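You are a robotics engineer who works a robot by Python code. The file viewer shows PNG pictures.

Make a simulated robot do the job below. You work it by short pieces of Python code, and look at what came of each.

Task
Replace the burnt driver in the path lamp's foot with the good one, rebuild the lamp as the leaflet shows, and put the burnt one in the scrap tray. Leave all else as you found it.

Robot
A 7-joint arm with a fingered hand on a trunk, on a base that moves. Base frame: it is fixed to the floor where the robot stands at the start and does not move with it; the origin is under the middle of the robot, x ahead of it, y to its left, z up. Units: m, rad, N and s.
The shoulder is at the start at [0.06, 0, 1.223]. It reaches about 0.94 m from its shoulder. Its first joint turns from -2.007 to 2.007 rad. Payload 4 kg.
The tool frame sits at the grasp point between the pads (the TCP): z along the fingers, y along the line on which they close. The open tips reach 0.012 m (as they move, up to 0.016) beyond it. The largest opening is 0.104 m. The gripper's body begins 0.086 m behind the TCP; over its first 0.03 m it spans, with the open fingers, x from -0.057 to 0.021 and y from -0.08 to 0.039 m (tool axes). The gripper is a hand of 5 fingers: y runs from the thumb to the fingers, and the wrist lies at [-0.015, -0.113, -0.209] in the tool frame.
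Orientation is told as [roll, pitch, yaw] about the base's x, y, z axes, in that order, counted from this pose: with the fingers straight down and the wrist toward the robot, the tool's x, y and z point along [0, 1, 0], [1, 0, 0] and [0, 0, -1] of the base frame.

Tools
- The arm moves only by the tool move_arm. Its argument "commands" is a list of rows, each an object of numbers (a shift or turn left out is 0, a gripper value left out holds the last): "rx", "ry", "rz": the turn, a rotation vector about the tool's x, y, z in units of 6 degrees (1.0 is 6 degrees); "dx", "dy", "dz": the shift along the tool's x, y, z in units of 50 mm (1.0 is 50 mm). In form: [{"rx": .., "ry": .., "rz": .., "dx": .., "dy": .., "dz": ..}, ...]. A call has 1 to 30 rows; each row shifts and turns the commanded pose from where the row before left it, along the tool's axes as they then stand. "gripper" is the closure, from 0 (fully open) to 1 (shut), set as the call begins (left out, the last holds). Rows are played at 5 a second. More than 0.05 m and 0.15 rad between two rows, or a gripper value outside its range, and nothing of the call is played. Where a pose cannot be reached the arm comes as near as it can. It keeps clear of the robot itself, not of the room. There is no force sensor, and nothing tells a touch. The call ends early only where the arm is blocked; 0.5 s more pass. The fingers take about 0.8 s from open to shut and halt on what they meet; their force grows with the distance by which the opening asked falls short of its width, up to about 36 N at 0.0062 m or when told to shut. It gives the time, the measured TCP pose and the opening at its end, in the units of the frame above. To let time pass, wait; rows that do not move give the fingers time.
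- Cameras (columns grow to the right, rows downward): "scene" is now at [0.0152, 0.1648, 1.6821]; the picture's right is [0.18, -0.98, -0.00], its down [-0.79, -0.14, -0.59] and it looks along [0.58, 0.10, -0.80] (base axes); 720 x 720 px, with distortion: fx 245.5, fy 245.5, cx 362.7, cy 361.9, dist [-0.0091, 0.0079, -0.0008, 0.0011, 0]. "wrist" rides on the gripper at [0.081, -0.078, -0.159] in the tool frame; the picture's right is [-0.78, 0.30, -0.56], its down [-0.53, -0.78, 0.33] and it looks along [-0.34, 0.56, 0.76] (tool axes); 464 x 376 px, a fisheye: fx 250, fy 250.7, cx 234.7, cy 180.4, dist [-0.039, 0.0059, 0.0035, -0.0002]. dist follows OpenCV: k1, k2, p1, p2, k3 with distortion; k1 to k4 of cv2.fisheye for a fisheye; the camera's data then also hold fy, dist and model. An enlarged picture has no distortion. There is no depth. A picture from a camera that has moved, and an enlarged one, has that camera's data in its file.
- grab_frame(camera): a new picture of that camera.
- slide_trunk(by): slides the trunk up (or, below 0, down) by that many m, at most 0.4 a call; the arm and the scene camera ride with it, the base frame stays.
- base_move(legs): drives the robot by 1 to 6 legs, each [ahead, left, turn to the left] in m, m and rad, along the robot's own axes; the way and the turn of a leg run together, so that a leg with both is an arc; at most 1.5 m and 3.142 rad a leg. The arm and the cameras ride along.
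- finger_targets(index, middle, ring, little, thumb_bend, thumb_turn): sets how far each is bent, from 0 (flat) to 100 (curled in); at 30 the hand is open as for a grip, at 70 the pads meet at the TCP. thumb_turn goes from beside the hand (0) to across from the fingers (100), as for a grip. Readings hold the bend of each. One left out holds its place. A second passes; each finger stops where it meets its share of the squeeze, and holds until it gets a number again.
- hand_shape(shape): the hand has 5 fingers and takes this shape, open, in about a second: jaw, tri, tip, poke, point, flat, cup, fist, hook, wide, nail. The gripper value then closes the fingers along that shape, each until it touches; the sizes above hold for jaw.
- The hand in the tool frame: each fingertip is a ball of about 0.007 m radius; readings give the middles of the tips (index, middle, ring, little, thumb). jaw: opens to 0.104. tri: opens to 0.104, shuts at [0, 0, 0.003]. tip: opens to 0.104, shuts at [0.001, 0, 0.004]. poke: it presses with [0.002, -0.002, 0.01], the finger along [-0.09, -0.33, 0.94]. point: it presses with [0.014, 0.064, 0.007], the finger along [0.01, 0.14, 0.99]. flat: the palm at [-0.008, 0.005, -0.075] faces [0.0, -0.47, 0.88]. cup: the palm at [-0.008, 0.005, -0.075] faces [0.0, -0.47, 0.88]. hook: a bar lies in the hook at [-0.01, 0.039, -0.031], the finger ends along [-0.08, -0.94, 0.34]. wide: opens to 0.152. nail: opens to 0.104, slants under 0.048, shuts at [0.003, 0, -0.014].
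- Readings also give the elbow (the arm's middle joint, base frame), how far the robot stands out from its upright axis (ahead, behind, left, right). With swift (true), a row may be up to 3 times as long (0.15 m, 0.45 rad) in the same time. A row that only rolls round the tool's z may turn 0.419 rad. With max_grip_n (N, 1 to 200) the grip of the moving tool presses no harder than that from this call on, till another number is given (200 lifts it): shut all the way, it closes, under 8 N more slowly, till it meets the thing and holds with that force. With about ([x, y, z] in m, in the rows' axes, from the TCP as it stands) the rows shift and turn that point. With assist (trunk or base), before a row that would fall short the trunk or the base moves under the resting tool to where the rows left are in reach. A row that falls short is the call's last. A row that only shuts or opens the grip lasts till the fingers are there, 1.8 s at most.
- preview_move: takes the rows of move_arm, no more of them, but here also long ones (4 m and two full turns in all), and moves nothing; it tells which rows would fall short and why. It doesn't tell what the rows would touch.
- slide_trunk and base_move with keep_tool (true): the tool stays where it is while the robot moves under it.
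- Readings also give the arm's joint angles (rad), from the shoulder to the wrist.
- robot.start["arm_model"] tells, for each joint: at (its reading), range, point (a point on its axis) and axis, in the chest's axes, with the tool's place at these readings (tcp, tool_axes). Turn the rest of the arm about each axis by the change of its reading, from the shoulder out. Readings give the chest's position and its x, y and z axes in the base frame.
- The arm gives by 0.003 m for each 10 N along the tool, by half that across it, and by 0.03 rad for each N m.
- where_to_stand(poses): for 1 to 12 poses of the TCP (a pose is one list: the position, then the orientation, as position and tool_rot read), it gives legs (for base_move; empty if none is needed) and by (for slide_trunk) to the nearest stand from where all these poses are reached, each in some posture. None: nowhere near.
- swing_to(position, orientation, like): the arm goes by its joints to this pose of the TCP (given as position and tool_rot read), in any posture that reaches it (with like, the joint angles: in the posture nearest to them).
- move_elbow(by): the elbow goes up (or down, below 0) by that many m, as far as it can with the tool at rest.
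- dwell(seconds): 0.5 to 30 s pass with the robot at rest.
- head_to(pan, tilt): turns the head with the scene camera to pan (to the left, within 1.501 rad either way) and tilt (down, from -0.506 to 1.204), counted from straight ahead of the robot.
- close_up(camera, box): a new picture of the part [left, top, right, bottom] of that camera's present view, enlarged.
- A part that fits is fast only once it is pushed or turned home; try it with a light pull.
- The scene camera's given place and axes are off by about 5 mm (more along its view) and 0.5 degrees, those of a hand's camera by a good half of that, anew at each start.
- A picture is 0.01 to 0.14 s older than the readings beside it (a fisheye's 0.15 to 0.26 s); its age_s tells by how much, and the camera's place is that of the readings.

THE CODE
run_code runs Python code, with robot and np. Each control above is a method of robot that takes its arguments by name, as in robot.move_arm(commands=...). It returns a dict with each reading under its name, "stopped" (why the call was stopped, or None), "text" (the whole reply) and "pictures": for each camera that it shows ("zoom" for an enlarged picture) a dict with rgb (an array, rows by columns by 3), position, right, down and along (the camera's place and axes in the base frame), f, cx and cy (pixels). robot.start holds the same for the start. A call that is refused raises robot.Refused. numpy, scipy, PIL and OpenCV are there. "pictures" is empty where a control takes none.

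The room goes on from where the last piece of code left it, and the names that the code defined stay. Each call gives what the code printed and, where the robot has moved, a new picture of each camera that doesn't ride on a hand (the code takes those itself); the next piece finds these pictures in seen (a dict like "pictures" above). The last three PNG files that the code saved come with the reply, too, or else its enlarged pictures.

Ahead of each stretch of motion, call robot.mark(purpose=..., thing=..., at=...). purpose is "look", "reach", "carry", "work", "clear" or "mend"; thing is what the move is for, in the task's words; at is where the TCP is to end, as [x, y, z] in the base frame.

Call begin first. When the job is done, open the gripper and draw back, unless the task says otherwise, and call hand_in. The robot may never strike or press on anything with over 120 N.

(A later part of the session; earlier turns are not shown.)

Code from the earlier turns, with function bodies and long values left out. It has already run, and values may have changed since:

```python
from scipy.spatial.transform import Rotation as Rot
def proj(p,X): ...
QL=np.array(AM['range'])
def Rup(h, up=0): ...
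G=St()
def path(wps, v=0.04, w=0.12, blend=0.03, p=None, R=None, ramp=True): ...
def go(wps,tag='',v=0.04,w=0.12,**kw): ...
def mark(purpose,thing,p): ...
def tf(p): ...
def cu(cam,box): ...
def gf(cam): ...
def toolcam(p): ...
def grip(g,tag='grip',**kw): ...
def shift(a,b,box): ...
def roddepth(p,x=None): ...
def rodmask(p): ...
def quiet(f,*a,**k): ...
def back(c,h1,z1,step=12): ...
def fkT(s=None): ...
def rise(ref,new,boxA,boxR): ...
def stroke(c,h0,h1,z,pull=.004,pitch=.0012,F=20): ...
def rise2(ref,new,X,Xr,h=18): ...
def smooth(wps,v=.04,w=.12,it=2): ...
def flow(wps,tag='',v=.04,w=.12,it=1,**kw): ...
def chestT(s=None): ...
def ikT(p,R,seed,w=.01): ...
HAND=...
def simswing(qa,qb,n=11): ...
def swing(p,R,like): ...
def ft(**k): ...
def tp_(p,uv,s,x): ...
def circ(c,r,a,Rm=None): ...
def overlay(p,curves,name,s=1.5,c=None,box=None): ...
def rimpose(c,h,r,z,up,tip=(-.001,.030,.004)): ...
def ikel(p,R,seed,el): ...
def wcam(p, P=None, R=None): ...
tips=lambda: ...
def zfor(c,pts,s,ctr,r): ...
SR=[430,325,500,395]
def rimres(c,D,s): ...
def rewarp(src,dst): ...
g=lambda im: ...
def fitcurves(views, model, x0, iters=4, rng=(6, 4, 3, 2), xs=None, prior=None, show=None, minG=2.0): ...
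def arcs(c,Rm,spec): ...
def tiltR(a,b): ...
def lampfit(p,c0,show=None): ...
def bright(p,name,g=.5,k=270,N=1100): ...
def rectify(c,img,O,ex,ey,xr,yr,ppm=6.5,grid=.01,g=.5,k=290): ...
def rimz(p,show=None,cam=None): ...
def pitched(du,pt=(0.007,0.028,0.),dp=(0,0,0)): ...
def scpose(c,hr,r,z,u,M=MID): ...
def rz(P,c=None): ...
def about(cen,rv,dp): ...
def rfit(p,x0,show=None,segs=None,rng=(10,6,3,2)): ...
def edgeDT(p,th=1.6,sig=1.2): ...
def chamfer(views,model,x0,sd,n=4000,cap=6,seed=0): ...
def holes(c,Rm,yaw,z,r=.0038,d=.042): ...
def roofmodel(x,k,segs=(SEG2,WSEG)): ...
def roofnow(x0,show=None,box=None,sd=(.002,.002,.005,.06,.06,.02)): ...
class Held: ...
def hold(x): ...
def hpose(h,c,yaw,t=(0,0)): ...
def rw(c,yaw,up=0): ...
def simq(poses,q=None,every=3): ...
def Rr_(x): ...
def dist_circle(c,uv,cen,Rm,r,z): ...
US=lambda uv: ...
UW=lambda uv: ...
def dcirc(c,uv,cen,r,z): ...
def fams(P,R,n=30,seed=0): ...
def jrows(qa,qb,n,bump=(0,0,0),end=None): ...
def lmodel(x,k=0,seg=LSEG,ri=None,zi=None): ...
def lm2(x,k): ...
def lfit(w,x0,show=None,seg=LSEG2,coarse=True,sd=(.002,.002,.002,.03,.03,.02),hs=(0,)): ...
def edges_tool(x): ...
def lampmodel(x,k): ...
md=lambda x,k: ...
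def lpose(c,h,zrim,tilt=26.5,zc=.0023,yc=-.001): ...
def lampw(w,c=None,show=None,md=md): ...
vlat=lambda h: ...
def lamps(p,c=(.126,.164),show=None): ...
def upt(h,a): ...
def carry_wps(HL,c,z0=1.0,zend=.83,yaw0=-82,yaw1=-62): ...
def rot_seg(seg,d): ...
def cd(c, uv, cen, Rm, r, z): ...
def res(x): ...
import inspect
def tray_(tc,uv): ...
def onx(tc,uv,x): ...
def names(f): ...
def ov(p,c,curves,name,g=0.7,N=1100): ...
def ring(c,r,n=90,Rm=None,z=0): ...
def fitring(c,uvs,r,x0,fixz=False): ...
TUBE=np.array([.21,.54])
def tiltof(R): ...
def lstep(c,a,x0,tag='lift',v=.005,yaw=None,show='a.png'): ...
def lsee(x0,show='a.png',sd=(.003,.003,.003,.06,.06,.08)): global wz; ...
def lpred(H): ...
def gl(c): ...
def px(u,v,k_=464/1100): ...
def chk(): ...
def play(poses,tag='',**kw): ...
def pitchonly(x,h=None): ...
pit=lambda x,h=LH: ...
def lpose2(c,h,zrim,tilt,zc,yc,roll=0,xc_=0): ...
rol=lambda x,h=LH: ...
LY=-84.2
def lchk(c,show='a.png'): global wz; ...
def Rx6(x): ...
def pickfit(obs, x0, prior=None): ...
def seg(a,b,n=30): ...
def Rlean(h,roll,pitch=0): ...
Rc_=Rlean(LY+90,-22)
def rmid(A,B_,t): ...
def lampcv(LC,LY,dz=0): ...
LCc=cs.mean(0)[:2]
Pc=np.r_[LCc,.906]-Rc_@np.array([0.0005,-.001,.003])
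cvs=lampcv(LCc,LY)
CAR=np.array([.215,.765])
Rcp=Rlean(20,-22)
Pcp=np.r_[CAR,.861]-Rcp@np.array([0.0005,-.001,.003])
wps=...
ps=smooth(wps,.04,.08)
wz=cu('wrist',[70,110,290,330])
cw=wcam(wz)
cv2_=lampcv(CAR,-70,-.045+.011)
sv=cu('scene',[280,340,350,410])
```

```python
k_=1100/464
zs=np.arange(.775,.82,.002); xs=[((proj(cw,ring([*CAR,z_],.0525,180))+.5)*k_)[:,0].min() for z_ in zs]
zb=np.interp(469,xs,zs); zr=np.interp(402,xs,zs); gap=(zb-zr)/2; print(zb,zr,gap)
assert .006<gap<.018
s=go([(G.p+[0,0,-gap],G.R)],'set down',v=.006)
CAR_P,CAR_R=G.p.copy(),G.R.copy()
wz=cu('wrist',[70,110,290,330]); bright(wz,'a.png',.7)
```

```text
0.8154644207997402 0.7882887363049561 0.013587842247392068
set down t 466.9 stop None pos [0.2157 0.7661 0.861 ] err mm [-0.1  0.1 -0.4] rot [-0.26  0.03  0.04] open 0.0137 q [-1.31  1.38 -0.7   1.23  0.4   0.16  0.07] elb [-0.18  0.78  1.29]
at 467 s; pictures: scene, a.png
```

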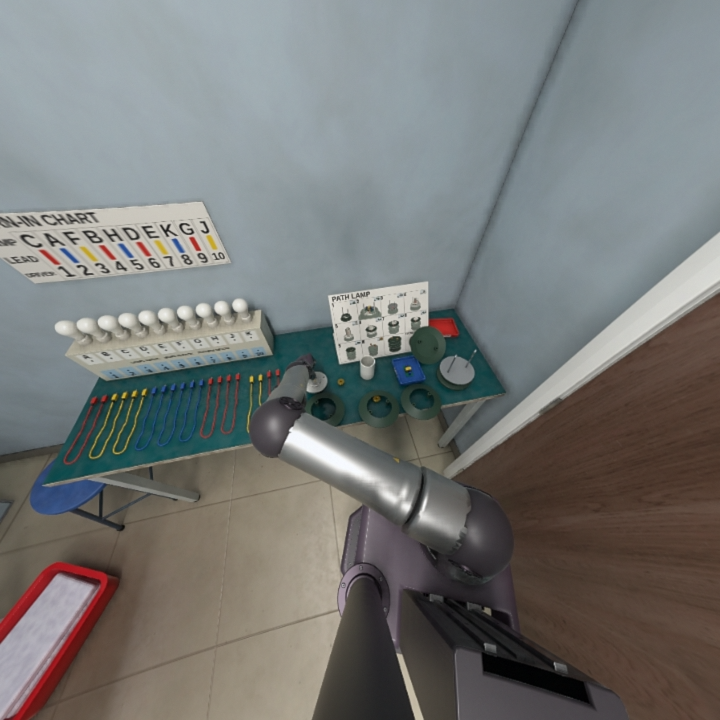

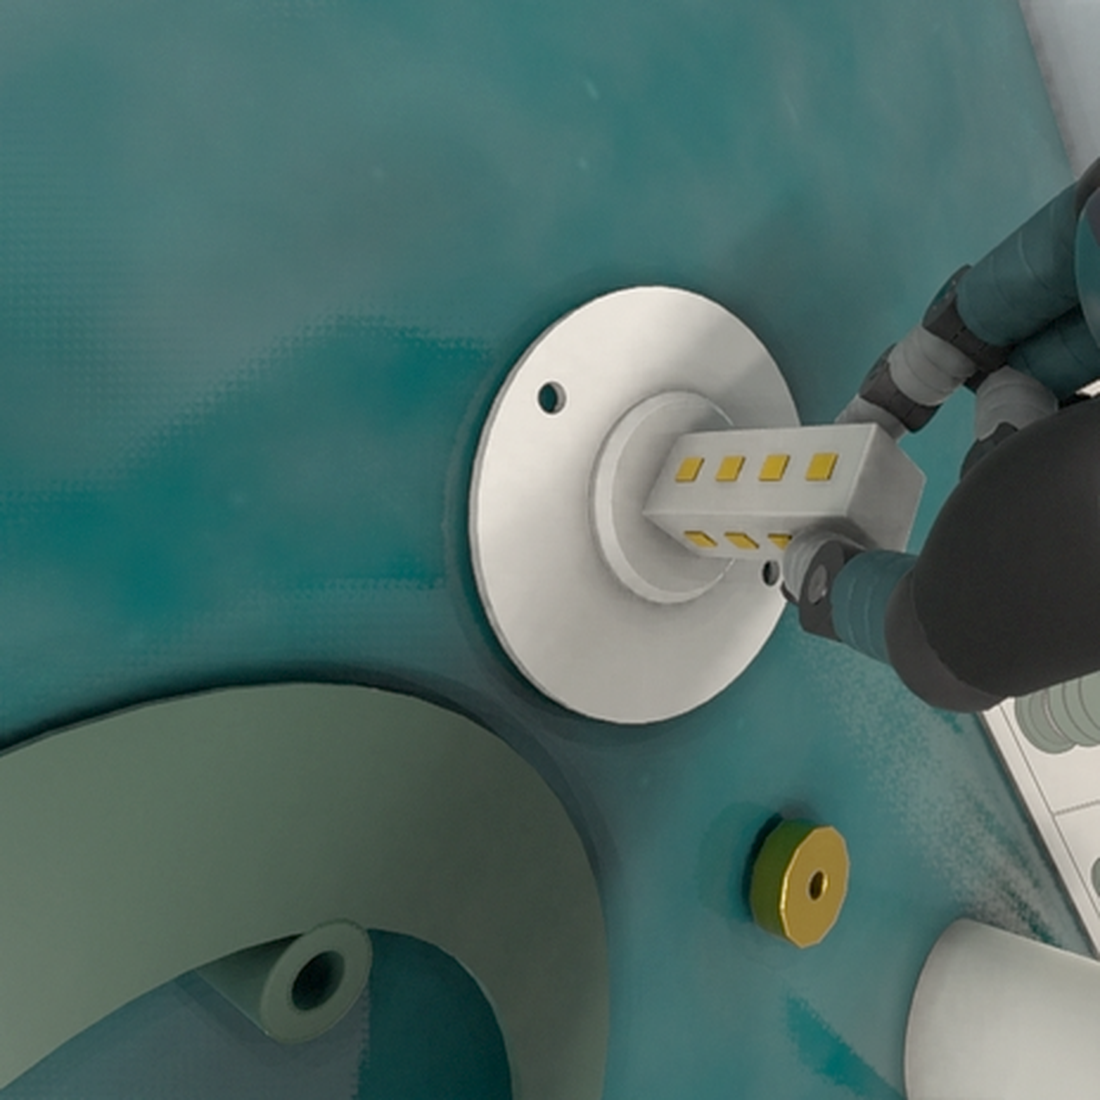

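```python
s=go([(G.p+[0,0,-.0028],G.R)],'set down',v=.006)
CAR_P,CAR_R=G.p.copy(),G.R.copy()
mark('clear','LED carrier',CAR_P+[-.02,-.02,.09])
Pa,Ra=G.p.copy(),G.R.copy()
s=play([(Pa,Ra)]+smooth([(Pa+[0,0,.04],Ra),(Pa+[-.025,-.03,.10],Rlean(10,-18))],.03,.1),'let go',gripper=.6)
wz=cu('wrist',[70,110,290,330]); bright(wz,'b.png',.7)
mark('reach','grey plate',[.118,.176,.84])
s=robot.hand_shape(shape='wide'); G.s=s
print(s['fingertips'],s['bend'],s['opening'])
wz=gf('wrist'); bright(wz,'a.png',.7)
```

```text
set down t 467.5 stop None pos [0.2155 0.7654 0.8587] err mm [-0.2 -0.6  0.1] rot [-0.3   0.14  0.04] open 0.0137 q [-1.31  1.39 -0.7   1.23  0.4   0.16  0.07] elb [-0.18  0.78  1.29]
let go t 470.2 stop None pos [0.1895 0.7357 0.958 ] err mm [-1.2 -0.3 -0.6] rot [0.11 0.08 0.25] open 0.0407 q [-1.37  1.13 -0.75  1.45  0.41  0.25  0.11] elb [-0.21  0.77  1.37]
[[0.0048, 0.0796, -0.0131], [-0.0116, 0.0813, -0.012], [-0.0293, 0.0735, -0.0111], [-0.0471, 0.0689, -0.028], [-0.0005, -0.0833, -0.0137]] [16.0, 17.0, 21.0, 13.0, 0.0, 100.0] 0.149
at 471 s; pictures: scene, b.png, a.png
```

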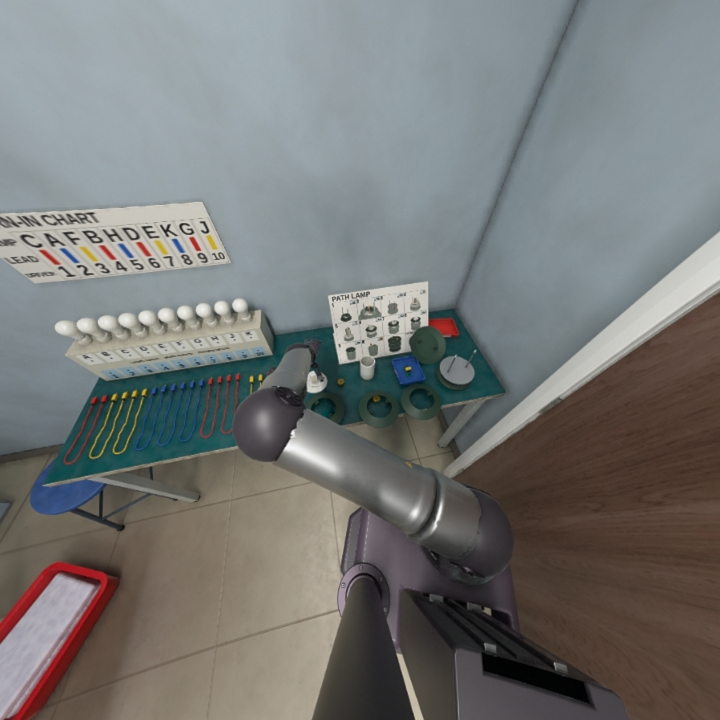

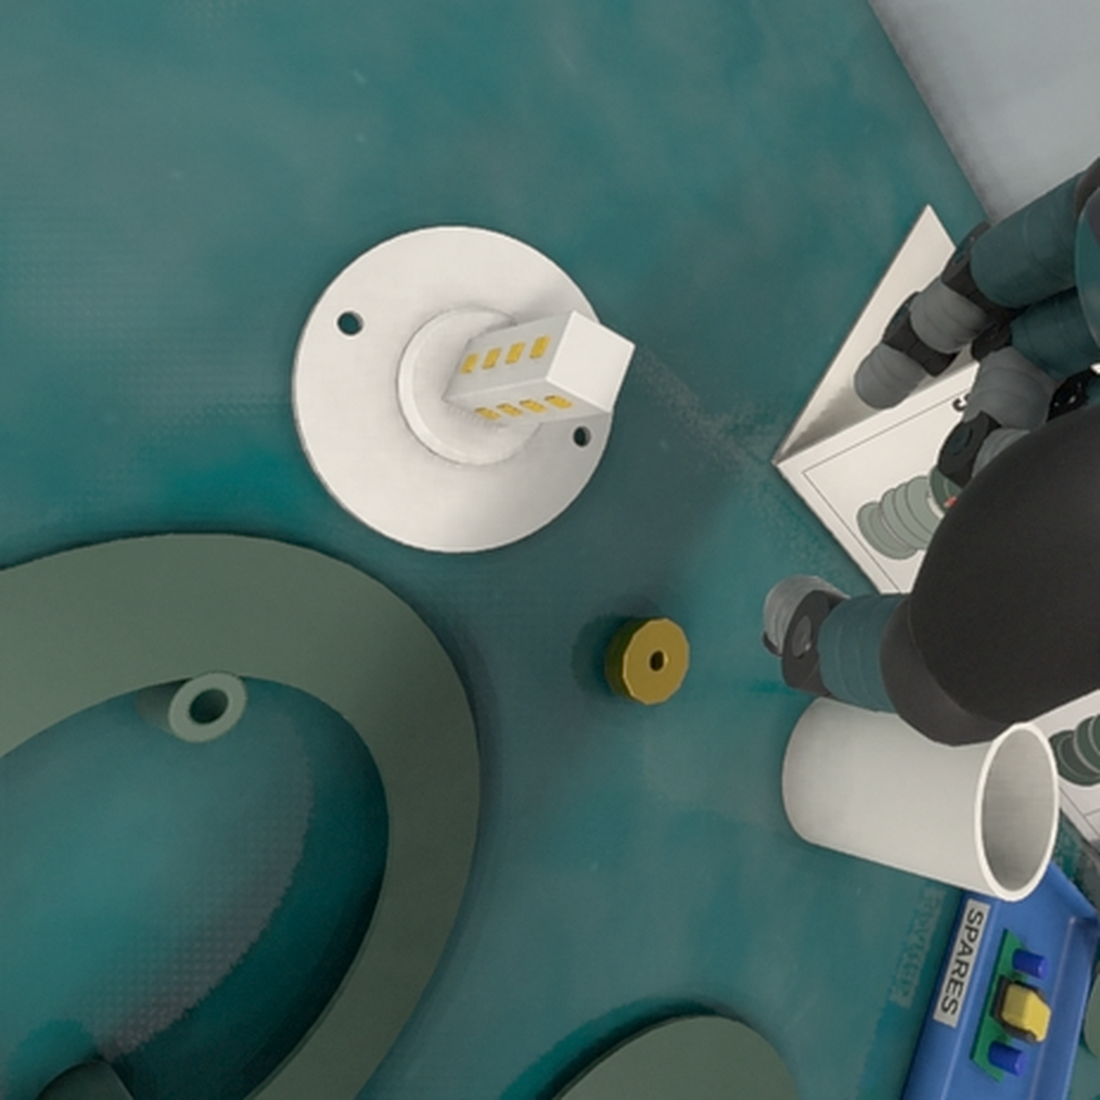

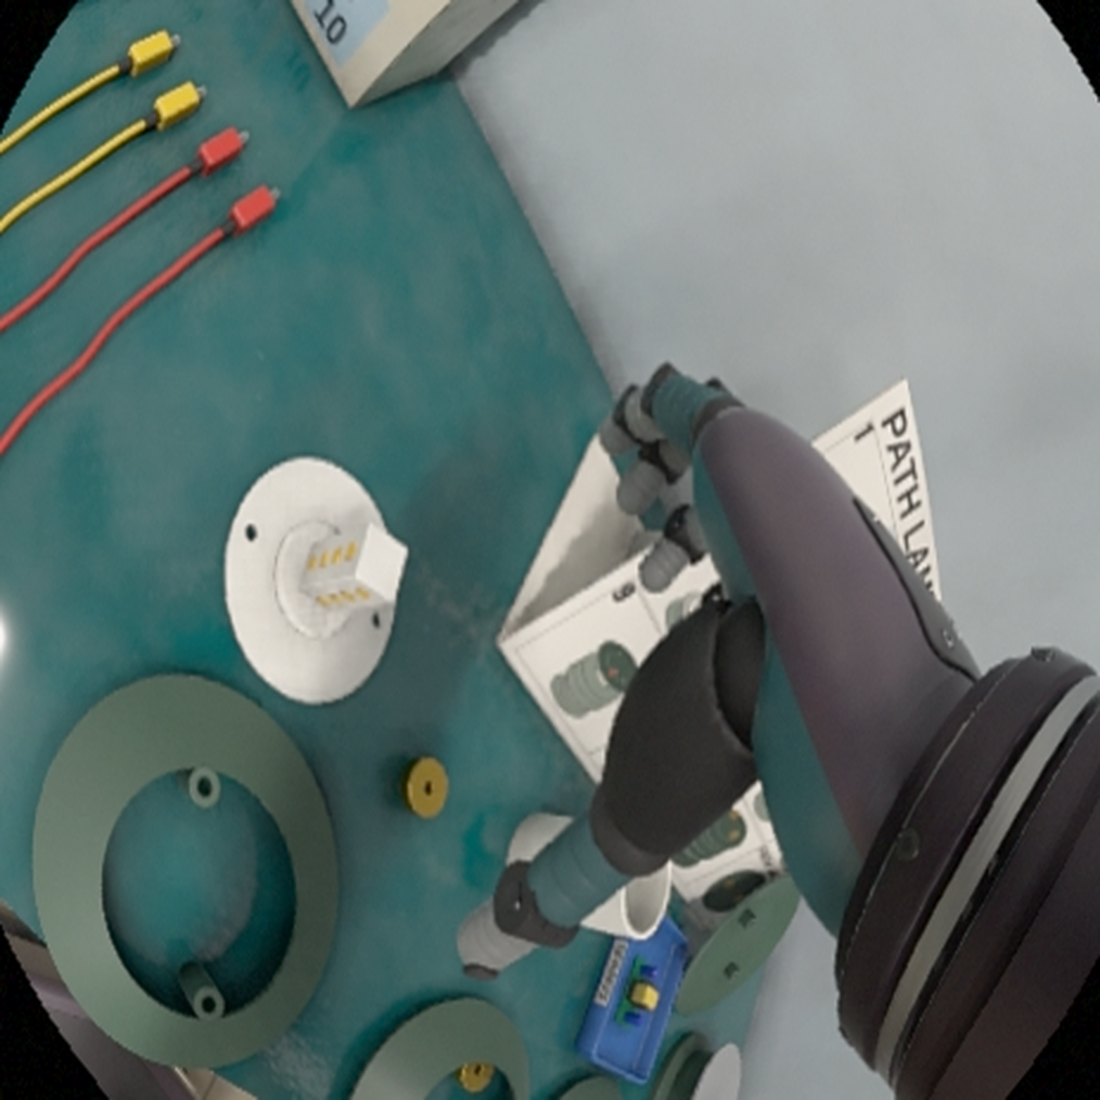

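```python
w1=cu('wrist',[170,240,340,376]); bright(w1,'a.png',.6)
w2=cu('wrist',[230,90,340,230]); bright(w2,'b.png',.6)
print(w1['rgb'].shape,w2['rgb'].shape)
for w_ in (w1,w2):
    t_=toolcam(w_); sc_=1100/w_['rgb'].shape[1]
    for t in G.s['fingertips']:
        d=np.array(t)-t_['position']; z=d@t_['along']
        print(t,np.round([(t_['cx']+t_['f']*d@t_['right']/z+.5)*sc_,(t_['cy']+t_['f']*d@t_['down']/z+.5)*sc_]))
print(type(HAND), np.shape(HAND) if not isinstance(HAND,dict) else HAND.keys())
```

```text
(464, 464, 3) (464, 464, 3)
[0.0048, 0.0796, -0.0131] [ 529. -404.]
[-0.0116, 0.0813, -0.012] [ 587. -360.]
[-0.0293, 0.0735, -0.0111] [ 638. -282.]
[-0.0471, 0.0689, -0.028] [ 759. -246.]
[-0.0005, -0.0833, -0.0137] [242. 569.]
[0.0048, 0.0796, -0.0131] [343. 460.]
[-0.0116, 0.0813, -0.012] [433. 528.]
[-0.0293, 0.0735, -0.0111] [512. 648.]
[-0.0471, 0.0689, -0.028] [698. 704.]
[-0.0005, -0.0833, -0.0137] [-101. 1963.]
<class 'numpy.ndarray'> (9, 3)
at 471 s; pictures: a.png, b.png
```

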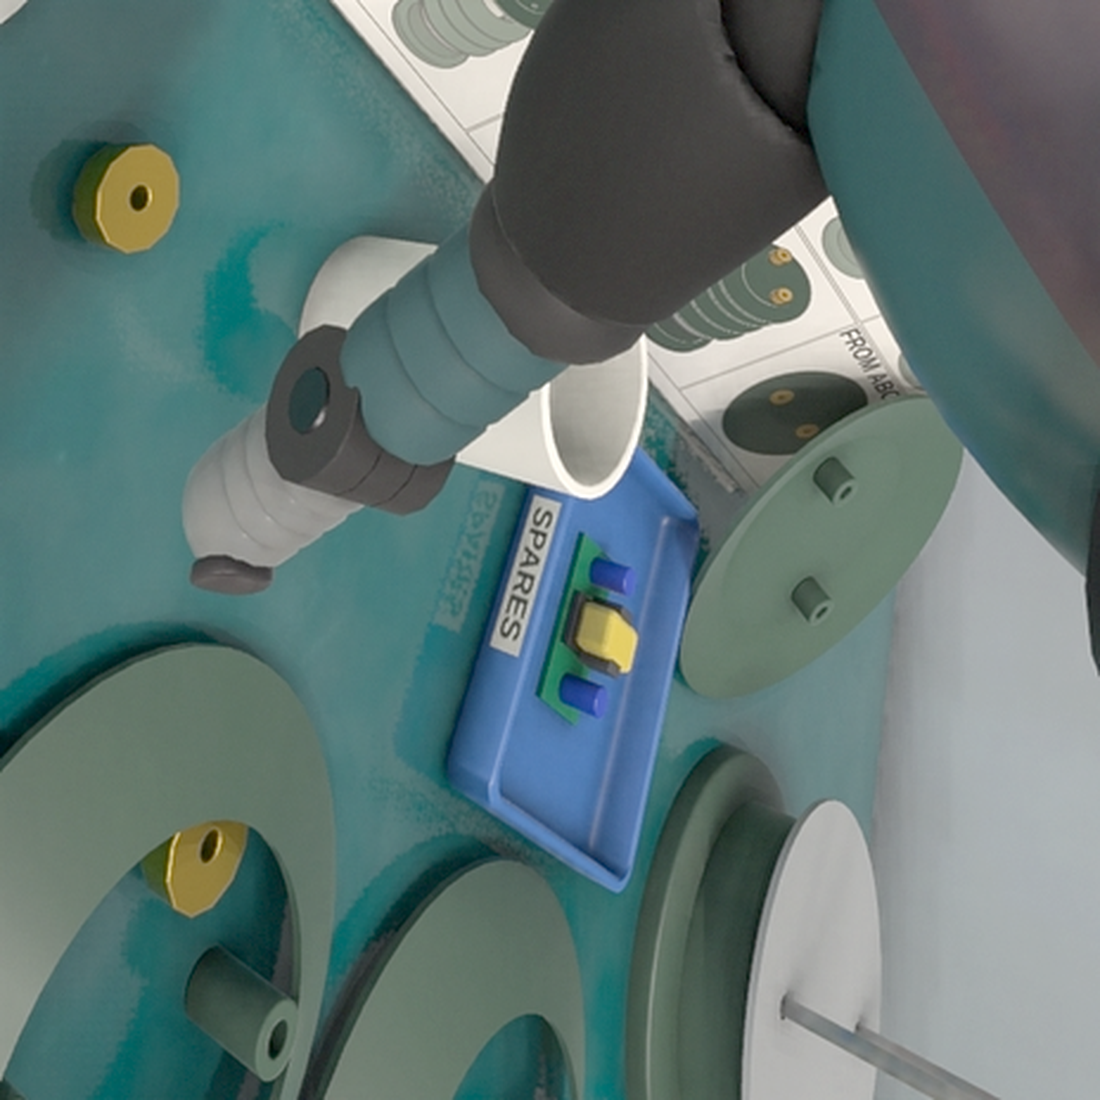

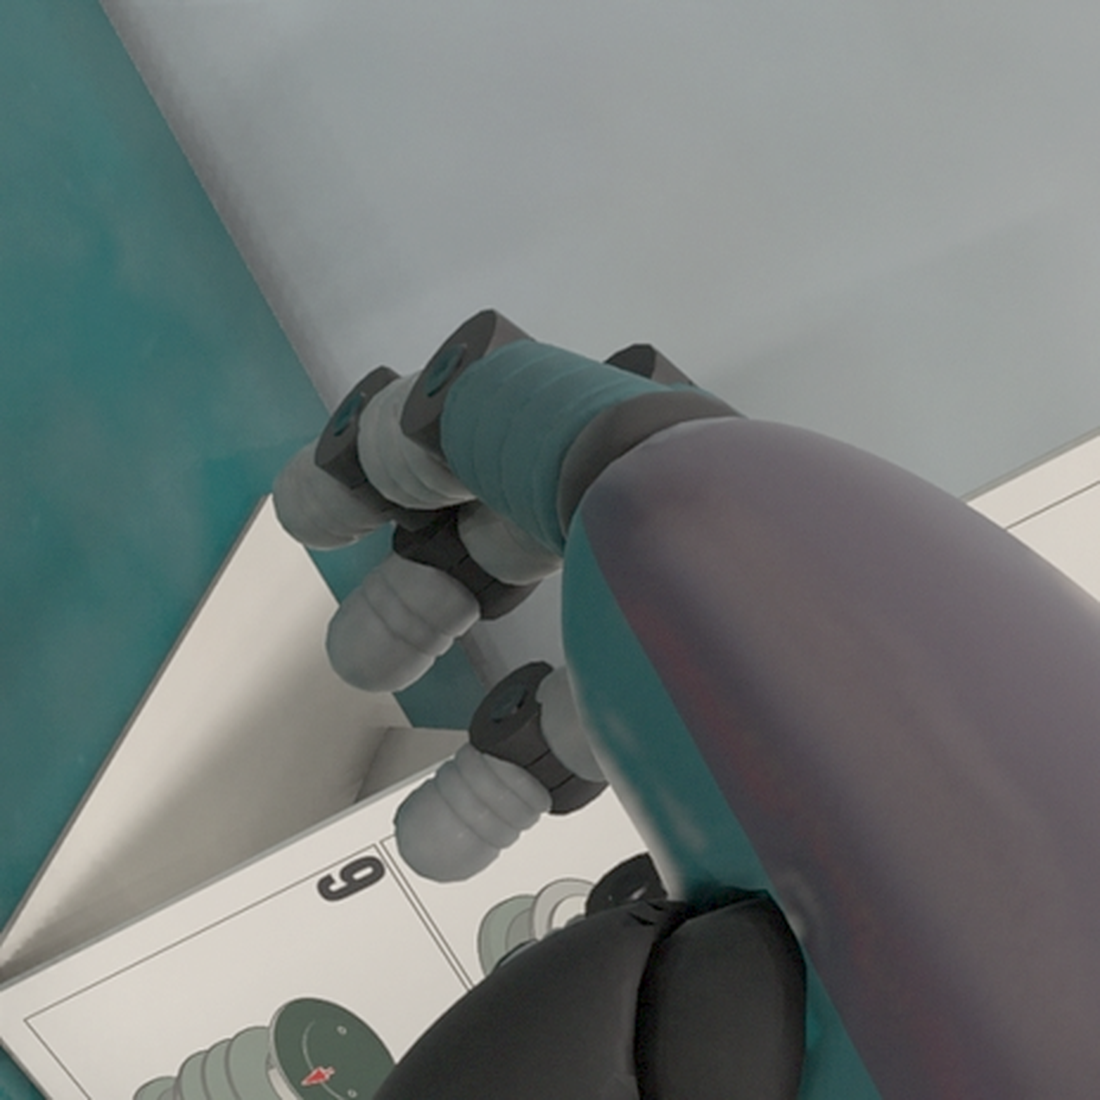

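```python
t1=toolcam(w1); t2=toolcam(w2)
for n,uv,x in [('tip',(240,515),0),('IPc',(358,422),0),('IPdot',(309,400),.011),('MCP',(560,272),0)]: print(n,np.round(onx(t1,px(*uv),x),4))
for n,uv,x in [('itip',(322,498),.005),('iDIPdot',(347,410),.014),('iPIPdot',(446,370),.018),('mtip',(380,638),-.0116),('mDIP',(465,555),-.011),('rtip',(448,828),-.029),('rDIP',(540,738),-.028)]: print(n,np.round(onx(t2,px(*uv),x),4))
print(HAND)
```

```text
tip [ 0.     -0.0784 -0.0101]
IPc [ 0.     -0.0658 -0.0303]
IPdot [ 0.011  -0.0664 -0.0371]
MCP [ 0.     -0.0485 -0.0602]
itip [ 0.005   0.0734 -0.0116]
iDIPdot [ 0.014   0.0708 -0.0279]
iPIPdot [ 0.018   0.0557 -0.0535]
mtip [-0.0116  0.0641 -0.0074]
mDIP [-0.011   0.0702 -0.0221]
rtip [-0.029   0.045  -0.0076]
rDIP [-0.028   0.0525 -0.0227]
[[ 0.     0.036  0.011]
 [ 0.    -0.038  0.011]
 [ 0.024  0.05  -0.076]
 [-0.058  0.045 -0.076]
 [-0.058 -0.05  -0.12 ]
 [ 0.1   -0.095 -0.175]
 [ 0.1   -0.06  -0.15 ]
 [-0.06  -0.11  -0.2  ]
 [ 0.    -0.07  -0.02 ]]
at 471 s; pictures: none, as the robot has not moved
```

```python
print(np.round(Rup(-25,0),2)); print(np.round(Rup(-25,10),2)); print(np.round(QL,2) if np.ndim(QL) else QL)
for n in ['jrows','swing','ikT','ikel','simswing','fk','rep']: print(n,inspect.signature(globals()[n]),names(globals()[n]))
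PH=-25
def ppose(c,h,z,r,up=0,zt=.003):
    R=Rup(h,up); u=np.array([np.cos(np.radians(h)),np.sin(np.radians(h)),0])
    return np.r_[c,z]-u*r-R@np.array([0,0,zt]),R
seed=np.array([0.75,1.2,0.33,2.24,-0.35,-1.22,2.71])
for nm,(p_,R_) in {'pick':ppose(LCc,PH,.8465,.066),'top':ppose(LCc,PH,.99,.053,5),'tube':ppose(TUBE,0,.90,.053,5),'tube-20':ppose(TUBE,-20,.90,.053,5)}.items():
    q,e=ikT(p_,R_,seed); print(nm,np.round(p_,3),np.round(q,2),e); simq([(p_,R_)],q=q)
```

```text
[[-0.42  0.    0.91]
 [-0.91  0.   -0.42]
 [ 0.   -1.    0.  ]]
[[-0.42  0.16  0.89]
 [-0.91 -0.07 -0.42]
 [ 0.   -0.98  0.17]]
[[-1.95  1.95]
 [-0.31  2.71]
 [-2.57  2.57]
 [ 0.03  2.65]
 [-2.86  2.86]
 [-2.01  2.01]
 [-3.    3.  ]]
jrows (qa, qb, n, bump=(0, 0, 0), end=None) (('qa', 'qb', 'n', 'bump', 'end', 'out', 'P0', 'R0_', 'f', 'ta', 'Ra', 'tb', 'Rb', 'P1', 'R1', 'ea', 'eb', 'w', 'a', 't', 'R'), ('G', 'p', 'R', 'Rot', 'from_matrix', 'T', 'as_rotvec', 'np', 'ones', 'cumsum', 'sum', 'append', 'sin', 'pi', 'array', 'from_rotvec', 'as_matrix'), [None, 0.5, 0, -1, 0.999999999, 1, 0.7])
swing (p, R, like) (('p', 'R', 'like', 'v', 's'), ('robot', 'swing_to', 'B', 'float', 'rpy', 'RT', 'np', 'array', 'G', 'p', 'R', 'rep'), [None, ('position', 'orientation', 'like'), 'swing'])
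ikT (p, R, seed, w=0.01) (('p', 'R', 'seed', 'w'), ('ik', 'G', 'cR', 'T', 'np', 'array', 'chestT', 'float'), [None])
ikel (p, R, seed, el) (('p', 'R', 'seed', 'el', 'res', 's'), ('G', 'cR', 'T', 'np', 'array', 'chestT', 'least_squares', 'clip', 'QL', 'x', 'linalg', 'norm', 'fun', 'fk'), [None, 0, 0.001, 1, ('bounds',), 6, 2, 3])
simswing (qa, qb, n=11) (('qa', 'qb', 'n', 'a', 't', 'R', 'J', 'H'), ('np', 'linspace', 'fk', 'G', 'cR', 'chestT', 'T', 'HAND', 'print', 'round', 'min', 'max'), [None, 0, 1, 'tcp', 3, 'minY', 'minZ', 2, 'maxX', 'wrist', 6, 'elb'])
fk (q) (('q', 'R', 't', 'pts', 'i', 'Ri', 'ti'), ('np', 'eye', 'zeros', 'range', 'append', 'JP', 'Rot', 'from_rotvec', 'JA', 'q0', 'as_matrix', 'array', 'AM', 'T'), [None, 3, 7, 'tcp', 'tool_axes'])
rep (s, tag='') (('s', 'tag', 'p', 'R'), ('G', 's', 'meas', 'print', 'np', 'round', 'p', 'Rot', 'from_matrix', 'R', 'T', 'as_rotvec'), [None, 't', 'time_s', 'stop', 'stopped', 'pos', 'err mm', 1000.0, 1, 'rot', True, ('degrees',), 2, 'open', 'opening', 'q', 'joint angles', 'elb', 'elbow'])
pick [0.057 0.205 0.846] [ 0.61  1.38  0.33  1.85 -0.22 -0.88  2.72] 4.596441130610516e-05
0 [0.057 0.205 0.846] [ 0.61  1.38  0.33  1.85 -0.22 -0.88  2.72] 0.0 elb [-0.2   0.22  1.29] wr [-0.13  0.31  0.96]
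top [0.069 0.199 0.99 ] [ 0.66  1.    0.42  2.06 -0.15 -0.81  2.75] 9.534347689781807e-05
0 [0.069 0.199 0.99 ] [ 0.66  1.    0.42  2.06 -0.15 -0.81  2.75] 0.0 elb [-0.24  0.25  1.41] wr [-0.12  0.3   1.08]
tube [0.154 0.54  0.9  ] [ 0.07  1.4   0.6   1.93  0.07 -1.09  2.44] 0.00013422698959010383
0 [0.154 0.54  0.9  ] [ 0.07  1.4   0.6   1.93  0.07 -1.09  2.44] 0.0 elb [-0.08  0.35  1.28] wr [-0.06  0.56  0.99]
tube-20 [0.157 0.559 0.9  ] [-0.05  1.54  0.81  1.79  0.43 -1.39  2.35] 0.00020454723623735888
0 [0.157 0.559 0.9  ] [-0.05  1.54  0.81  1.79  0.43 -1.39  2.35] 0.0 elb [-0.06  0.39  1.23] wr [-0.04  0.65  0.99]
at 471 s; pictures: none, as the robot has not moved
```

```python
s=robot.hand_shape(shape='tri'); G.s=s; print(s['fingertips'],s['bend'])
PH=-14
Pp_,Rp_=ppose(LCc,PH,.875,.115,-10)
qa=np.array(s['joint angles'])
r_=ikel(Pp_,Rp_,np.array([0.4,1.2,0.1,2.0,-0.3,-1.0,2.72]),np.array([-.17,.30,1.35])); print(r_)
qb=r_[0]
simswing(qa,qb,n=11)
```

```text
[[0.0089, 0.0597, 0.0023], [-0.0097, 0.0604, 0.0039], [-0.0253, -0.0071, -0.0531], [-0.0365, -0.0081, -0.0547], [0.0007, -0.06, 0.0011]] [31.0, 30.0, 93.0, 92.0, 33.0, 99.0]
(array([ 0.5998,  1.1348,  0.138 ,  1.9939, -0.5743, -0.6649,  3.002 ]), np.float64(0.00010695934235690463), array([-0.2101,  0.2422,  1.3709]))
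0.0 tcp [0.188 0.733 0.958] minY 0.707 minZ 0.947 maxX 0.238 wrist [0.11 0.75 1.11] elb [-0.21  0.77  1.37]
0.1 tcp [0.202 0.643 0.928] minY 0.593 minZ 0.916 maxX 0.255 wrist [0.13 0.66 1.08] elb [-0.16  0.73  1.37]
0.2 tcp [0.202 0.56  0.901] minY 0.489 minZ 0.889 maxX 0.256 wrist [0.13 0.58 1.05] elb [-0.12  0.68  1.37]
0.3 tcp [0.19  0.487 0.878] minY 0.404 minZ 0.866 maxX 0.236 wrist [0.11 0.5  1.03] elb [-0.09  0.63  1.37]
0.4 tcp [0.17  0.423 0.86 ] minY 0.339 minZ 0.845 maxX 0.199 wrist [0.09 0.44 1.01] elb [-0.08  0.57  1.37]
0.5 tcp [0.145 0.37  0.848] minY 0.295 minZ 0.829 maxX 0.162 wrist [0.06 0.38 0.99] elb [-0.07  0.51  1.37]
0.6 tcp [0.117 0.325 0.841] minY 0.247 minZ 0.818 maxX 0.123 wrist [0.02 0.34 0.98] elb [-0.08  0.45  1.37]
0.7 tcp [0.089 0.288 0.841] minY 0.213 minZ 0.812 maxX 0.104 wrist [-0.02  0.31  0.97] elb [-0.09  0.39  1.37]
0.8 tcp [0.06  0.256 0.847] minY 0.181 minZ 0.813 maxX 0.081 wrist [-0.06  0.28  0.97] elb [-0.12  0.33  1.37]
0.9 tcp [0.032 0.229 0.858] minY 0.15 minZ 0.822 maxX 0.054 wrist [-0.09  0.26  0.97] elb [-0.16  0.28  1.37]
1.0 tcp [0.005 0.204 0.876] minY 0.14 minZ 0.838 maxX 0.022 wrist [-0.13  0.25  0.97] elb [-0.21  0.24  1.37]
at 472 s; pictures: scene
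```

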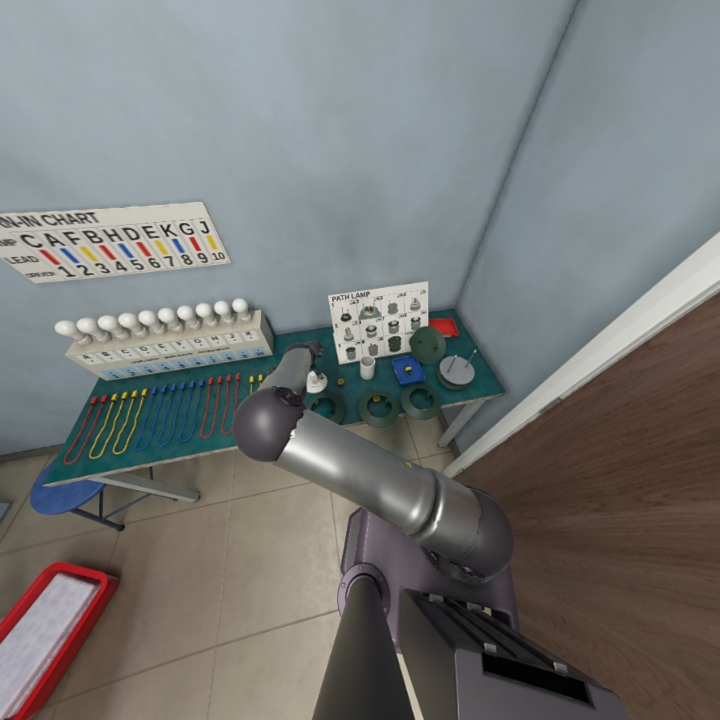

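```python
PH=-22
Pp_,Rp_=ppose(LCc,PH,.875,.115,-10)
r_=ikel(Pp_,Rp_,np.array([0.6,1.2,0.2,2.0,-0.3,-1.0,2.72]),np.array([-.2,.245,1.35])); print(r_)
qb=r_[0]
ps=jrows(qa,qb,24,bump=(-.07,0,.13),end=(Pp_,Rp_))
HP=np.array([[.009,.03,.011],[0,-.03,.011],[.024,.045,-.076],[-.058,.045,-.05],[-.058,-.05,-.12],[.1,-.095,-.175],[.1,-.06,-.14],[-.06,-.11,-.2],[0,-.07,-.04]])
pp=(G.p,G.R)
for p_,R_ in ps:
    H=p_+HP@R_.T
    print(np.round(p_,3),'step %.3f %.2f'%(np.linalg.norm(p_-pp[0]),Rot.from_matrix(pp[1].T@R_).magnitude()),'minZ %.3f minY %.3f maxX %.3f'%(H[:,2].min(),H[:,1].min(),H[:,0].max())); pp=(p_,R_)
simq(ps,every=4)
```

```text
(array([ 0.5794,  1.1521,  0.2347,  2.0436, -0.2372, -0.7167,  2.8205]), np.float64(8.718351442337609e-06), array([-0.2033,  0.2438,  1.3654]))
[0.184 0.717 0.97 ] step 0.024 0.08 minZ 0.958 minY 0.680 maxX 0.232
[0.176 0.68  0.978] step 0.039 0.16 minZ 0.966 minY 0.632 maxX 0.221
[0.169 0.644 0.981] step 0.037 0.16 minZ 0.970 minY 0.586 maxX 0.217
[0.16  0.609 0.983] step 0.036 0.16 minZ 0.971 minY 0.543 maxX 0.211
[0.151 0.577 0.983] step 0.034 0.16 minZ 0.972 minY 0.504 maxX 0.201
[0.14  0.545 0.983] step 0.033 0.16 minZ 0.972 minY 0.468 maxX 0.188
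[0.129 0.516 0.982] step 0.032 0.16 minZ 0.971 minY 0.436 maxX 0.173
[0.117 0.488 0.98 ] step 0.030 0.16 minZ 0.969 minY 0.407 maxX 0.155
[0.105 0.462 0.978] step 0.029 0.16 minZ 0.966 minY 0.383 maxX 0.135
[0.093 0.438 0.975] step 0.027 0.16 minZ 0.963 minY 0.362 maxX 0.118
[0.082 0.416 0.972] step 0.026 0.16 minZ 0.959 minY 0.345 maxX 0.105
[0.071 0.395 0.968] step 0.024 0.16 minZ 0.954 minY 0.326 maxX 0.089
[0.06  0.375 0.964] step 0.023 0.16 minZ 0.949 minY 0.303 maxX 0.076
[0.05  0.357 0.96 ] step 0.021 0.17 minZ 0.943 minY 0.283 maxX 0.063
[0.041 0.339 0.955] step 0.020 0.17 minZ 0.935 minY 0.267 maxX 0.052
[0.033 0.323 0.95 ] step 0.019 0.17 minZ 0.924 minY 0.253 maxX 0.047
[0.026 0.308 0.944] step 0.018 0.17 minZ 0.913 minY 0.243 maxX 0.043
[0.019 0.293 0.938] step 0.017 0.17 minZ 0.903 minY 0.227 maxX 0.038
[0.014 0.279 0.931] step 0.017 0.17 minZ 0.893 minY 0.209 maxX 0.034
[0.01  0.265 0.924] step 0.016 0.17 minZ 0.883 minY 0.195 maxX 0.030
[0.006 0.252 0.915] step 0.016 0.18 minZ 0.874 minY 0.185 maxX 0.026
[0.005 0.239 0.905] step 0.017 0.18 minZ 0.865 minY 0.178 maxX 0.023
[0.005 0.226 0.891] step 0.019 0.18 minZ 0.853 minY 0.175 maxX 0.022
[0.01  0.22  0.876] step 0.017 0.09 minZ 0.840 minY 0.175 maxX 0.025
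0 [0.184 0.717 0.97 ] [-1.37  1.09 -0.78  1.49  0.43  0.26  0.14] 0.0 elb [-0.22  0.77  1.38] wr [0.07 0.75 1.17]
4 [0.151 0.577 0.983] [-1.17  0.91 -0.73  1.78  0.62  0.14  0.28] 0.0 elb [-0.19  0.7   1.44] wr [0.04 0.61 1.19]
8 [0.105 0.462 0.978] [-0.71  0.73 -0.44  1.99  0.76 -0.05  0.4 ] 0.0 elb [-0.17  0.58  1.48] wr [-0.01  0.49  1.18]
12 [0.06  0.375 0.964] [-0.02  0.68  0.07  2.13  0.62 -0.26  0.78] 0.0 elb [-0.18  0.43  1.49] wr [-0.07  0.4   1.16]
16 [0.026 0.308 0.944] [ 0.55  0.84  0.44  2.18  0.43 -0.43  1.24] 0.0 elb [-0.23  0.3   1.46] wr [-0.12  0.35  1.13]
20 [0.006 0.252 0.915] [ 0.96  1.15  0.68  2.15  0.28 -0.59  1.63] 0.0 elb [-0.31  0.19  1.37] wr [-0.15  0.32  1.08]
23 [0.01  0.22  0.876] [ 1.14  1.46  0.78  2.04  0.14 -0.68  1.84] 0.0 elb [-0.37  0.16  1.26] wr [-0.16  0.3   1.02]
at 472 s; pictures: none, as the robot has not moved
```

```python
Pm=np.array([.01,.36,1.05])
for el in ([-.22,.33,1.47],[-.25,.30,1.45]):
    r_=ikel(Pm,Rp_,np.array([0.5,.9,0.3,2.2,-0.1,-.7,2.72]),np.array(el)); print(r_)
    qm=r_[0]
    G_p,G_R=G.p,G.R
    ps=path([(Pp_+[-.012,.015,.06],Rp_),(Pp_,Rp_)],.035,.1,p=Pm,R=Rp_)
    simq(ps,q=qm,every=4)
simswing(qa,qm,n=11)
```

```text
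(array([ 0.6378,  0.6276,  0.8111,  2.4452,  0.6011, -0.6742,  2.3856]), np.float64(5.3577944788794446e-05), array([-0.2785,  0.3311,  1.5065]))
0 [0.009 0.348 1.039] [ 0.67  0.68  0.79  2.43  0.53 -0.69  2.39] 0.0 elb [-0.28  0.31  1.49] wr [-0.16  0.43  1.19]
4 [-0.001  0.25   0.949] [ 0.89  1.04  0.61  2.24  0.09 -0.67  2.34] 0.0 elb [-0.3   0.22  1.4 ] wr [-0.17  0.33  1.1 ]
7 [0.01  0.22  0.876] [ 0.89  1.27  0.54  2.04 -0.05 -0.67  2.33] 0.0 elb [-0.29  0.19  1.33] wr [-0.16  0.3   1.02]
(array([ 0.7748,  0.7342,  0.9675,  2.4453,  0.678 , -0.7562,  2.218 ]), np.float64(4.1846902835675895e-05), array([-0.2918,  0.2915,  1.483 ]))
0 [0.009 0.348 1.039] [ 0.8   0.78  0.93  2.43  0.61 -0.76  2.22] 0.0 elb [-0.29  0.28  1.47] wr [-0.16  0.43  1.19]
4 [-0.001  0.25   0.949] [ 0.99  1.11  0.72  2.24  0.18 -0.68  2.16] 0.0 elb [-0.33  0.2   1.38] wr [-0.17  0.33  1.1 ]
7 [0.01  0.22  0.876] [ 0.99  1.34  0.64  2.04  0.03 -0.67  2.14] 0.0 elb [-0.32  0.17  1.3 ] wr [-0.16  0.3   1.02]
0.0 tcp [0.188 0.733 0.958] minY 0.707 minZ 0.947 maxX 0.238 wrist [0.11 0.75 1.11] elb [-0.21  0.77  1.37]
0.1 tcp [0.177 0.669 0.915] minY 0.609 minZ 0.903 maxX 0.233 wrist [0.11 0.67 1.07] elb [-0.16  0.72  1.38]
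0.2 tcp [0.159 0.621 0.888] minY 0.534 minZ 0.873 maxX 0.217 wrist [0.1  0.61 1.05] elb [-0.13  0.67  1.4 ]
0.3 tcp [0.141 0.584 0.877] minY 0.488 minZ 0.858 maxX 0.186 wrist [0.07 0.56 1.03] elb [-0.11  0.61  1.41]
0.4 tcp [0.126 0.554 0.879] minY 0.465 minZ 0.856 maxX 0.151 wrist [0.04 0.53 1.03] elb [-0.1   0.54  1.42]
0.5 tcp [0.114 0.526 0.894] minY 0.44 minZ 0.866 maxX 0.123 wrist [0.02 0.5  1.03] elb [-0.11  0.48  1.43]
0.6 tcp [0.102 0.497 0.917] minY 0.413 minZ 0.886 maxX 0.113 wrist [-0.01  0.48  1.05] elb [-0.13  0.43  1.44]
0.7 tcp [0.088 0.465 0.948] minY 0.371 minZ 0.913 maxX 0.106 wrist [-0.03  0.47  1.07] elb [-0.16  0.38  1.45]
0.8 tcp [0.069 0.43  0.982] minY 0.34 minZ 0.945 maxX 0.091 wrist [-0.06  0.45  1.09] elb [-0.2   0.34  1.46]
0.9 tcp [0.044 0.394 1.016] minY 0.323 minZ 0.979 maxX 0.064 wrist [-0.08  0.44  1.12] elb [-0.24  0.31  1.47]
1.0 tcp [0.01 0.36 1.05] minY 0.319 minZ 1.013 maxX 0.026 wrist [-0.11  0.43  1.15] elb [-0.29  0.29  1.48]
at 472 s; pictures: none, as the robot has not moved
```

```python
ps=jrows(qa,qb,32,bump=(-.07,0,.17),end=(Pp_,Rp_))
n1=19
ps1=ps[:n1]
q=qa.copy()
for p_,R_ in ps1: q,e=ikT(p_,R_,q)
print(np.round(ps1[-1][0],3),np.round(q,2),max(Rot.from_matrix(a[1].T@b[1]).magnitude() for a,b in zip(ps1[:-1],ps1[1:])))
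Ps_=Pp_+[-.012,.012,.035]
qs=ikel(Ps_,Rp_,qb,np.array([-.21,.262,1.39]))[0]; print(np.round(qs,2))
simswing(q,qs,n=7)
```

```text
[0.048 0.353 0.998] [ 0.14  0.58  0.16  2.17  0.74 -0.21  0.78] 0.12381573491980963
[ 0.57  1.04  0.23  2.15 -0.23 -0.72  2.85]
0.0 tcp [0.048 0.353 0.998] minY 0.275 minZ 0.973 maxX 0.056 wrist [-0.05  0.37  1.13] elb [-0.22  0.41  1.52]
0.2 tcp [0.042 0.318 0.98 ] minY 0.246 minZ 0.954 maxX 0.058 wrist [-0.06  0.35  1.11] elb [-0.21  0.39  1.5 ]
0.3 tcp [0.035 0.289 0.965] minY 0.227 minZ 0.936 maxX 0.056 wrist [-0.07  0.33  1.09] elb [-0.2   0.36  1.48]
0.5 tcp [0.027 0.266 0.951] minY 0.215 minZ 0.919 maxX 0.051 wrist [-0.09  0.32  1.07] elb [-0.2   0.34  1.46]
0.7 tcp [0.018 0.248 0.938] minY 0.196 minZ 0.903 maxX 0.042 wrist [-0.1   0.31  1.05] elb [-0.2   0.31  1.44]
0.8 tcp [0.008 0.237 0.924] minY 0.188 minZ 0.887 maxX 0.03 wrist [-0.11  0.3   1.03] elb [-0.2   0.28  1.42]
1.0 tcp [-0.002  0.232  0.911] minY 0.19 minZ 0.873 maxX 0.014 wrist [-0.12  0.3   1.01] elb [-0.21  0.26  1.4 ]
at 472 s; pictures: none, as the robot has not moved
```

```python
mark('reach','grey plate',ppose(LCc,PH,.8465,.066,-10)[0])
s=play(ps1,'over',gripper=.82,max_grip_n=200)
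qn=np.array(s['joint angles']); simswing(qn,qs,n=5)
s=swing(Ps_,Rp_,qs)
print(G.s['fingertips'],G.s['bend'])
wz=cu('wrist',[90,60,330,300]); cw=wcam(wz); cvs=lampcv(LCc,LY)
ov(wz,cw,[cvs[0],cvs[3],ring([*LCc,.845],.058),ring([*LCc,.814],.074)],'a.png')
sv=cu('scene',[400,330,510,440]); bright(sv,'b.png',.6)
```

```text
over t 477.1 stop None pos [0.0499 0.349  0.9957] err mm [ 1.8 -3.8 -1.9] rot [-0.09  0.23  0.32] open 0.0172 q [ 0.19  0.59  0.21  2.16  0.8  -0.22  0.69] elb [-0.22  0.4   1.51]
0.0 tcp [0.049 0.349 0.996] minY 0.27 minZ 0.972 maxX 0.057 wrist [-0.05  0.36  1.13] elb [-0.22  0.4   1.51]
0.2 tcp [0.039 0.299 0.972] minY 0.232 minZ 0.944 maxX 0.057 wrist [-0.07  0.33  1.1 ] elb [-0.21  0.37  1.49]
0.5 tcp [0.027 0.262 0.951] minY 0.213 minZ 0.919 maxX 0.051 wrist [-0.09  0.31  1.07] elb [-0.2   0.33  1.46]
0.8 tcp [0.013 0.239 0.931] minY 0.189 minZ 0.894 maxX 0.036 wrist [-0.11  0.3   1.04] elb [-0.2   0.29  1.43]
1.0 tcp [-0.002  0.232  0.911] minY 0.19 minZ 0.873 maxX 0.014 wrist [-0.12  0.3   1.01] elb [-0.21  0.26  1.4 ]
swing t 480.2 stop None pos [-0.0021  0.2318  0.9113] err mm [-0.1  0.1  0.8] rot [-0.05 -0.15  0.02] open 0.0172 q [ 0.62  1.04  0.28  2.15 -0.2  -0.71  2.78] elb [-0.23  0.25  1.4 ]
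[[0.0084, 0.0164, 0.0037], [-0.0085, 0.0165, 0.004], [-0.0253, -0.007, -0.0546], [-0.0357, -0.0084, -0.0618], [0.0001, -0.0176, 0.0027]] [63.0, 63.0, 95.0, 96.0, 64.0, 100.0]
at 480 s; pictures: scene, a.png, b.png
```

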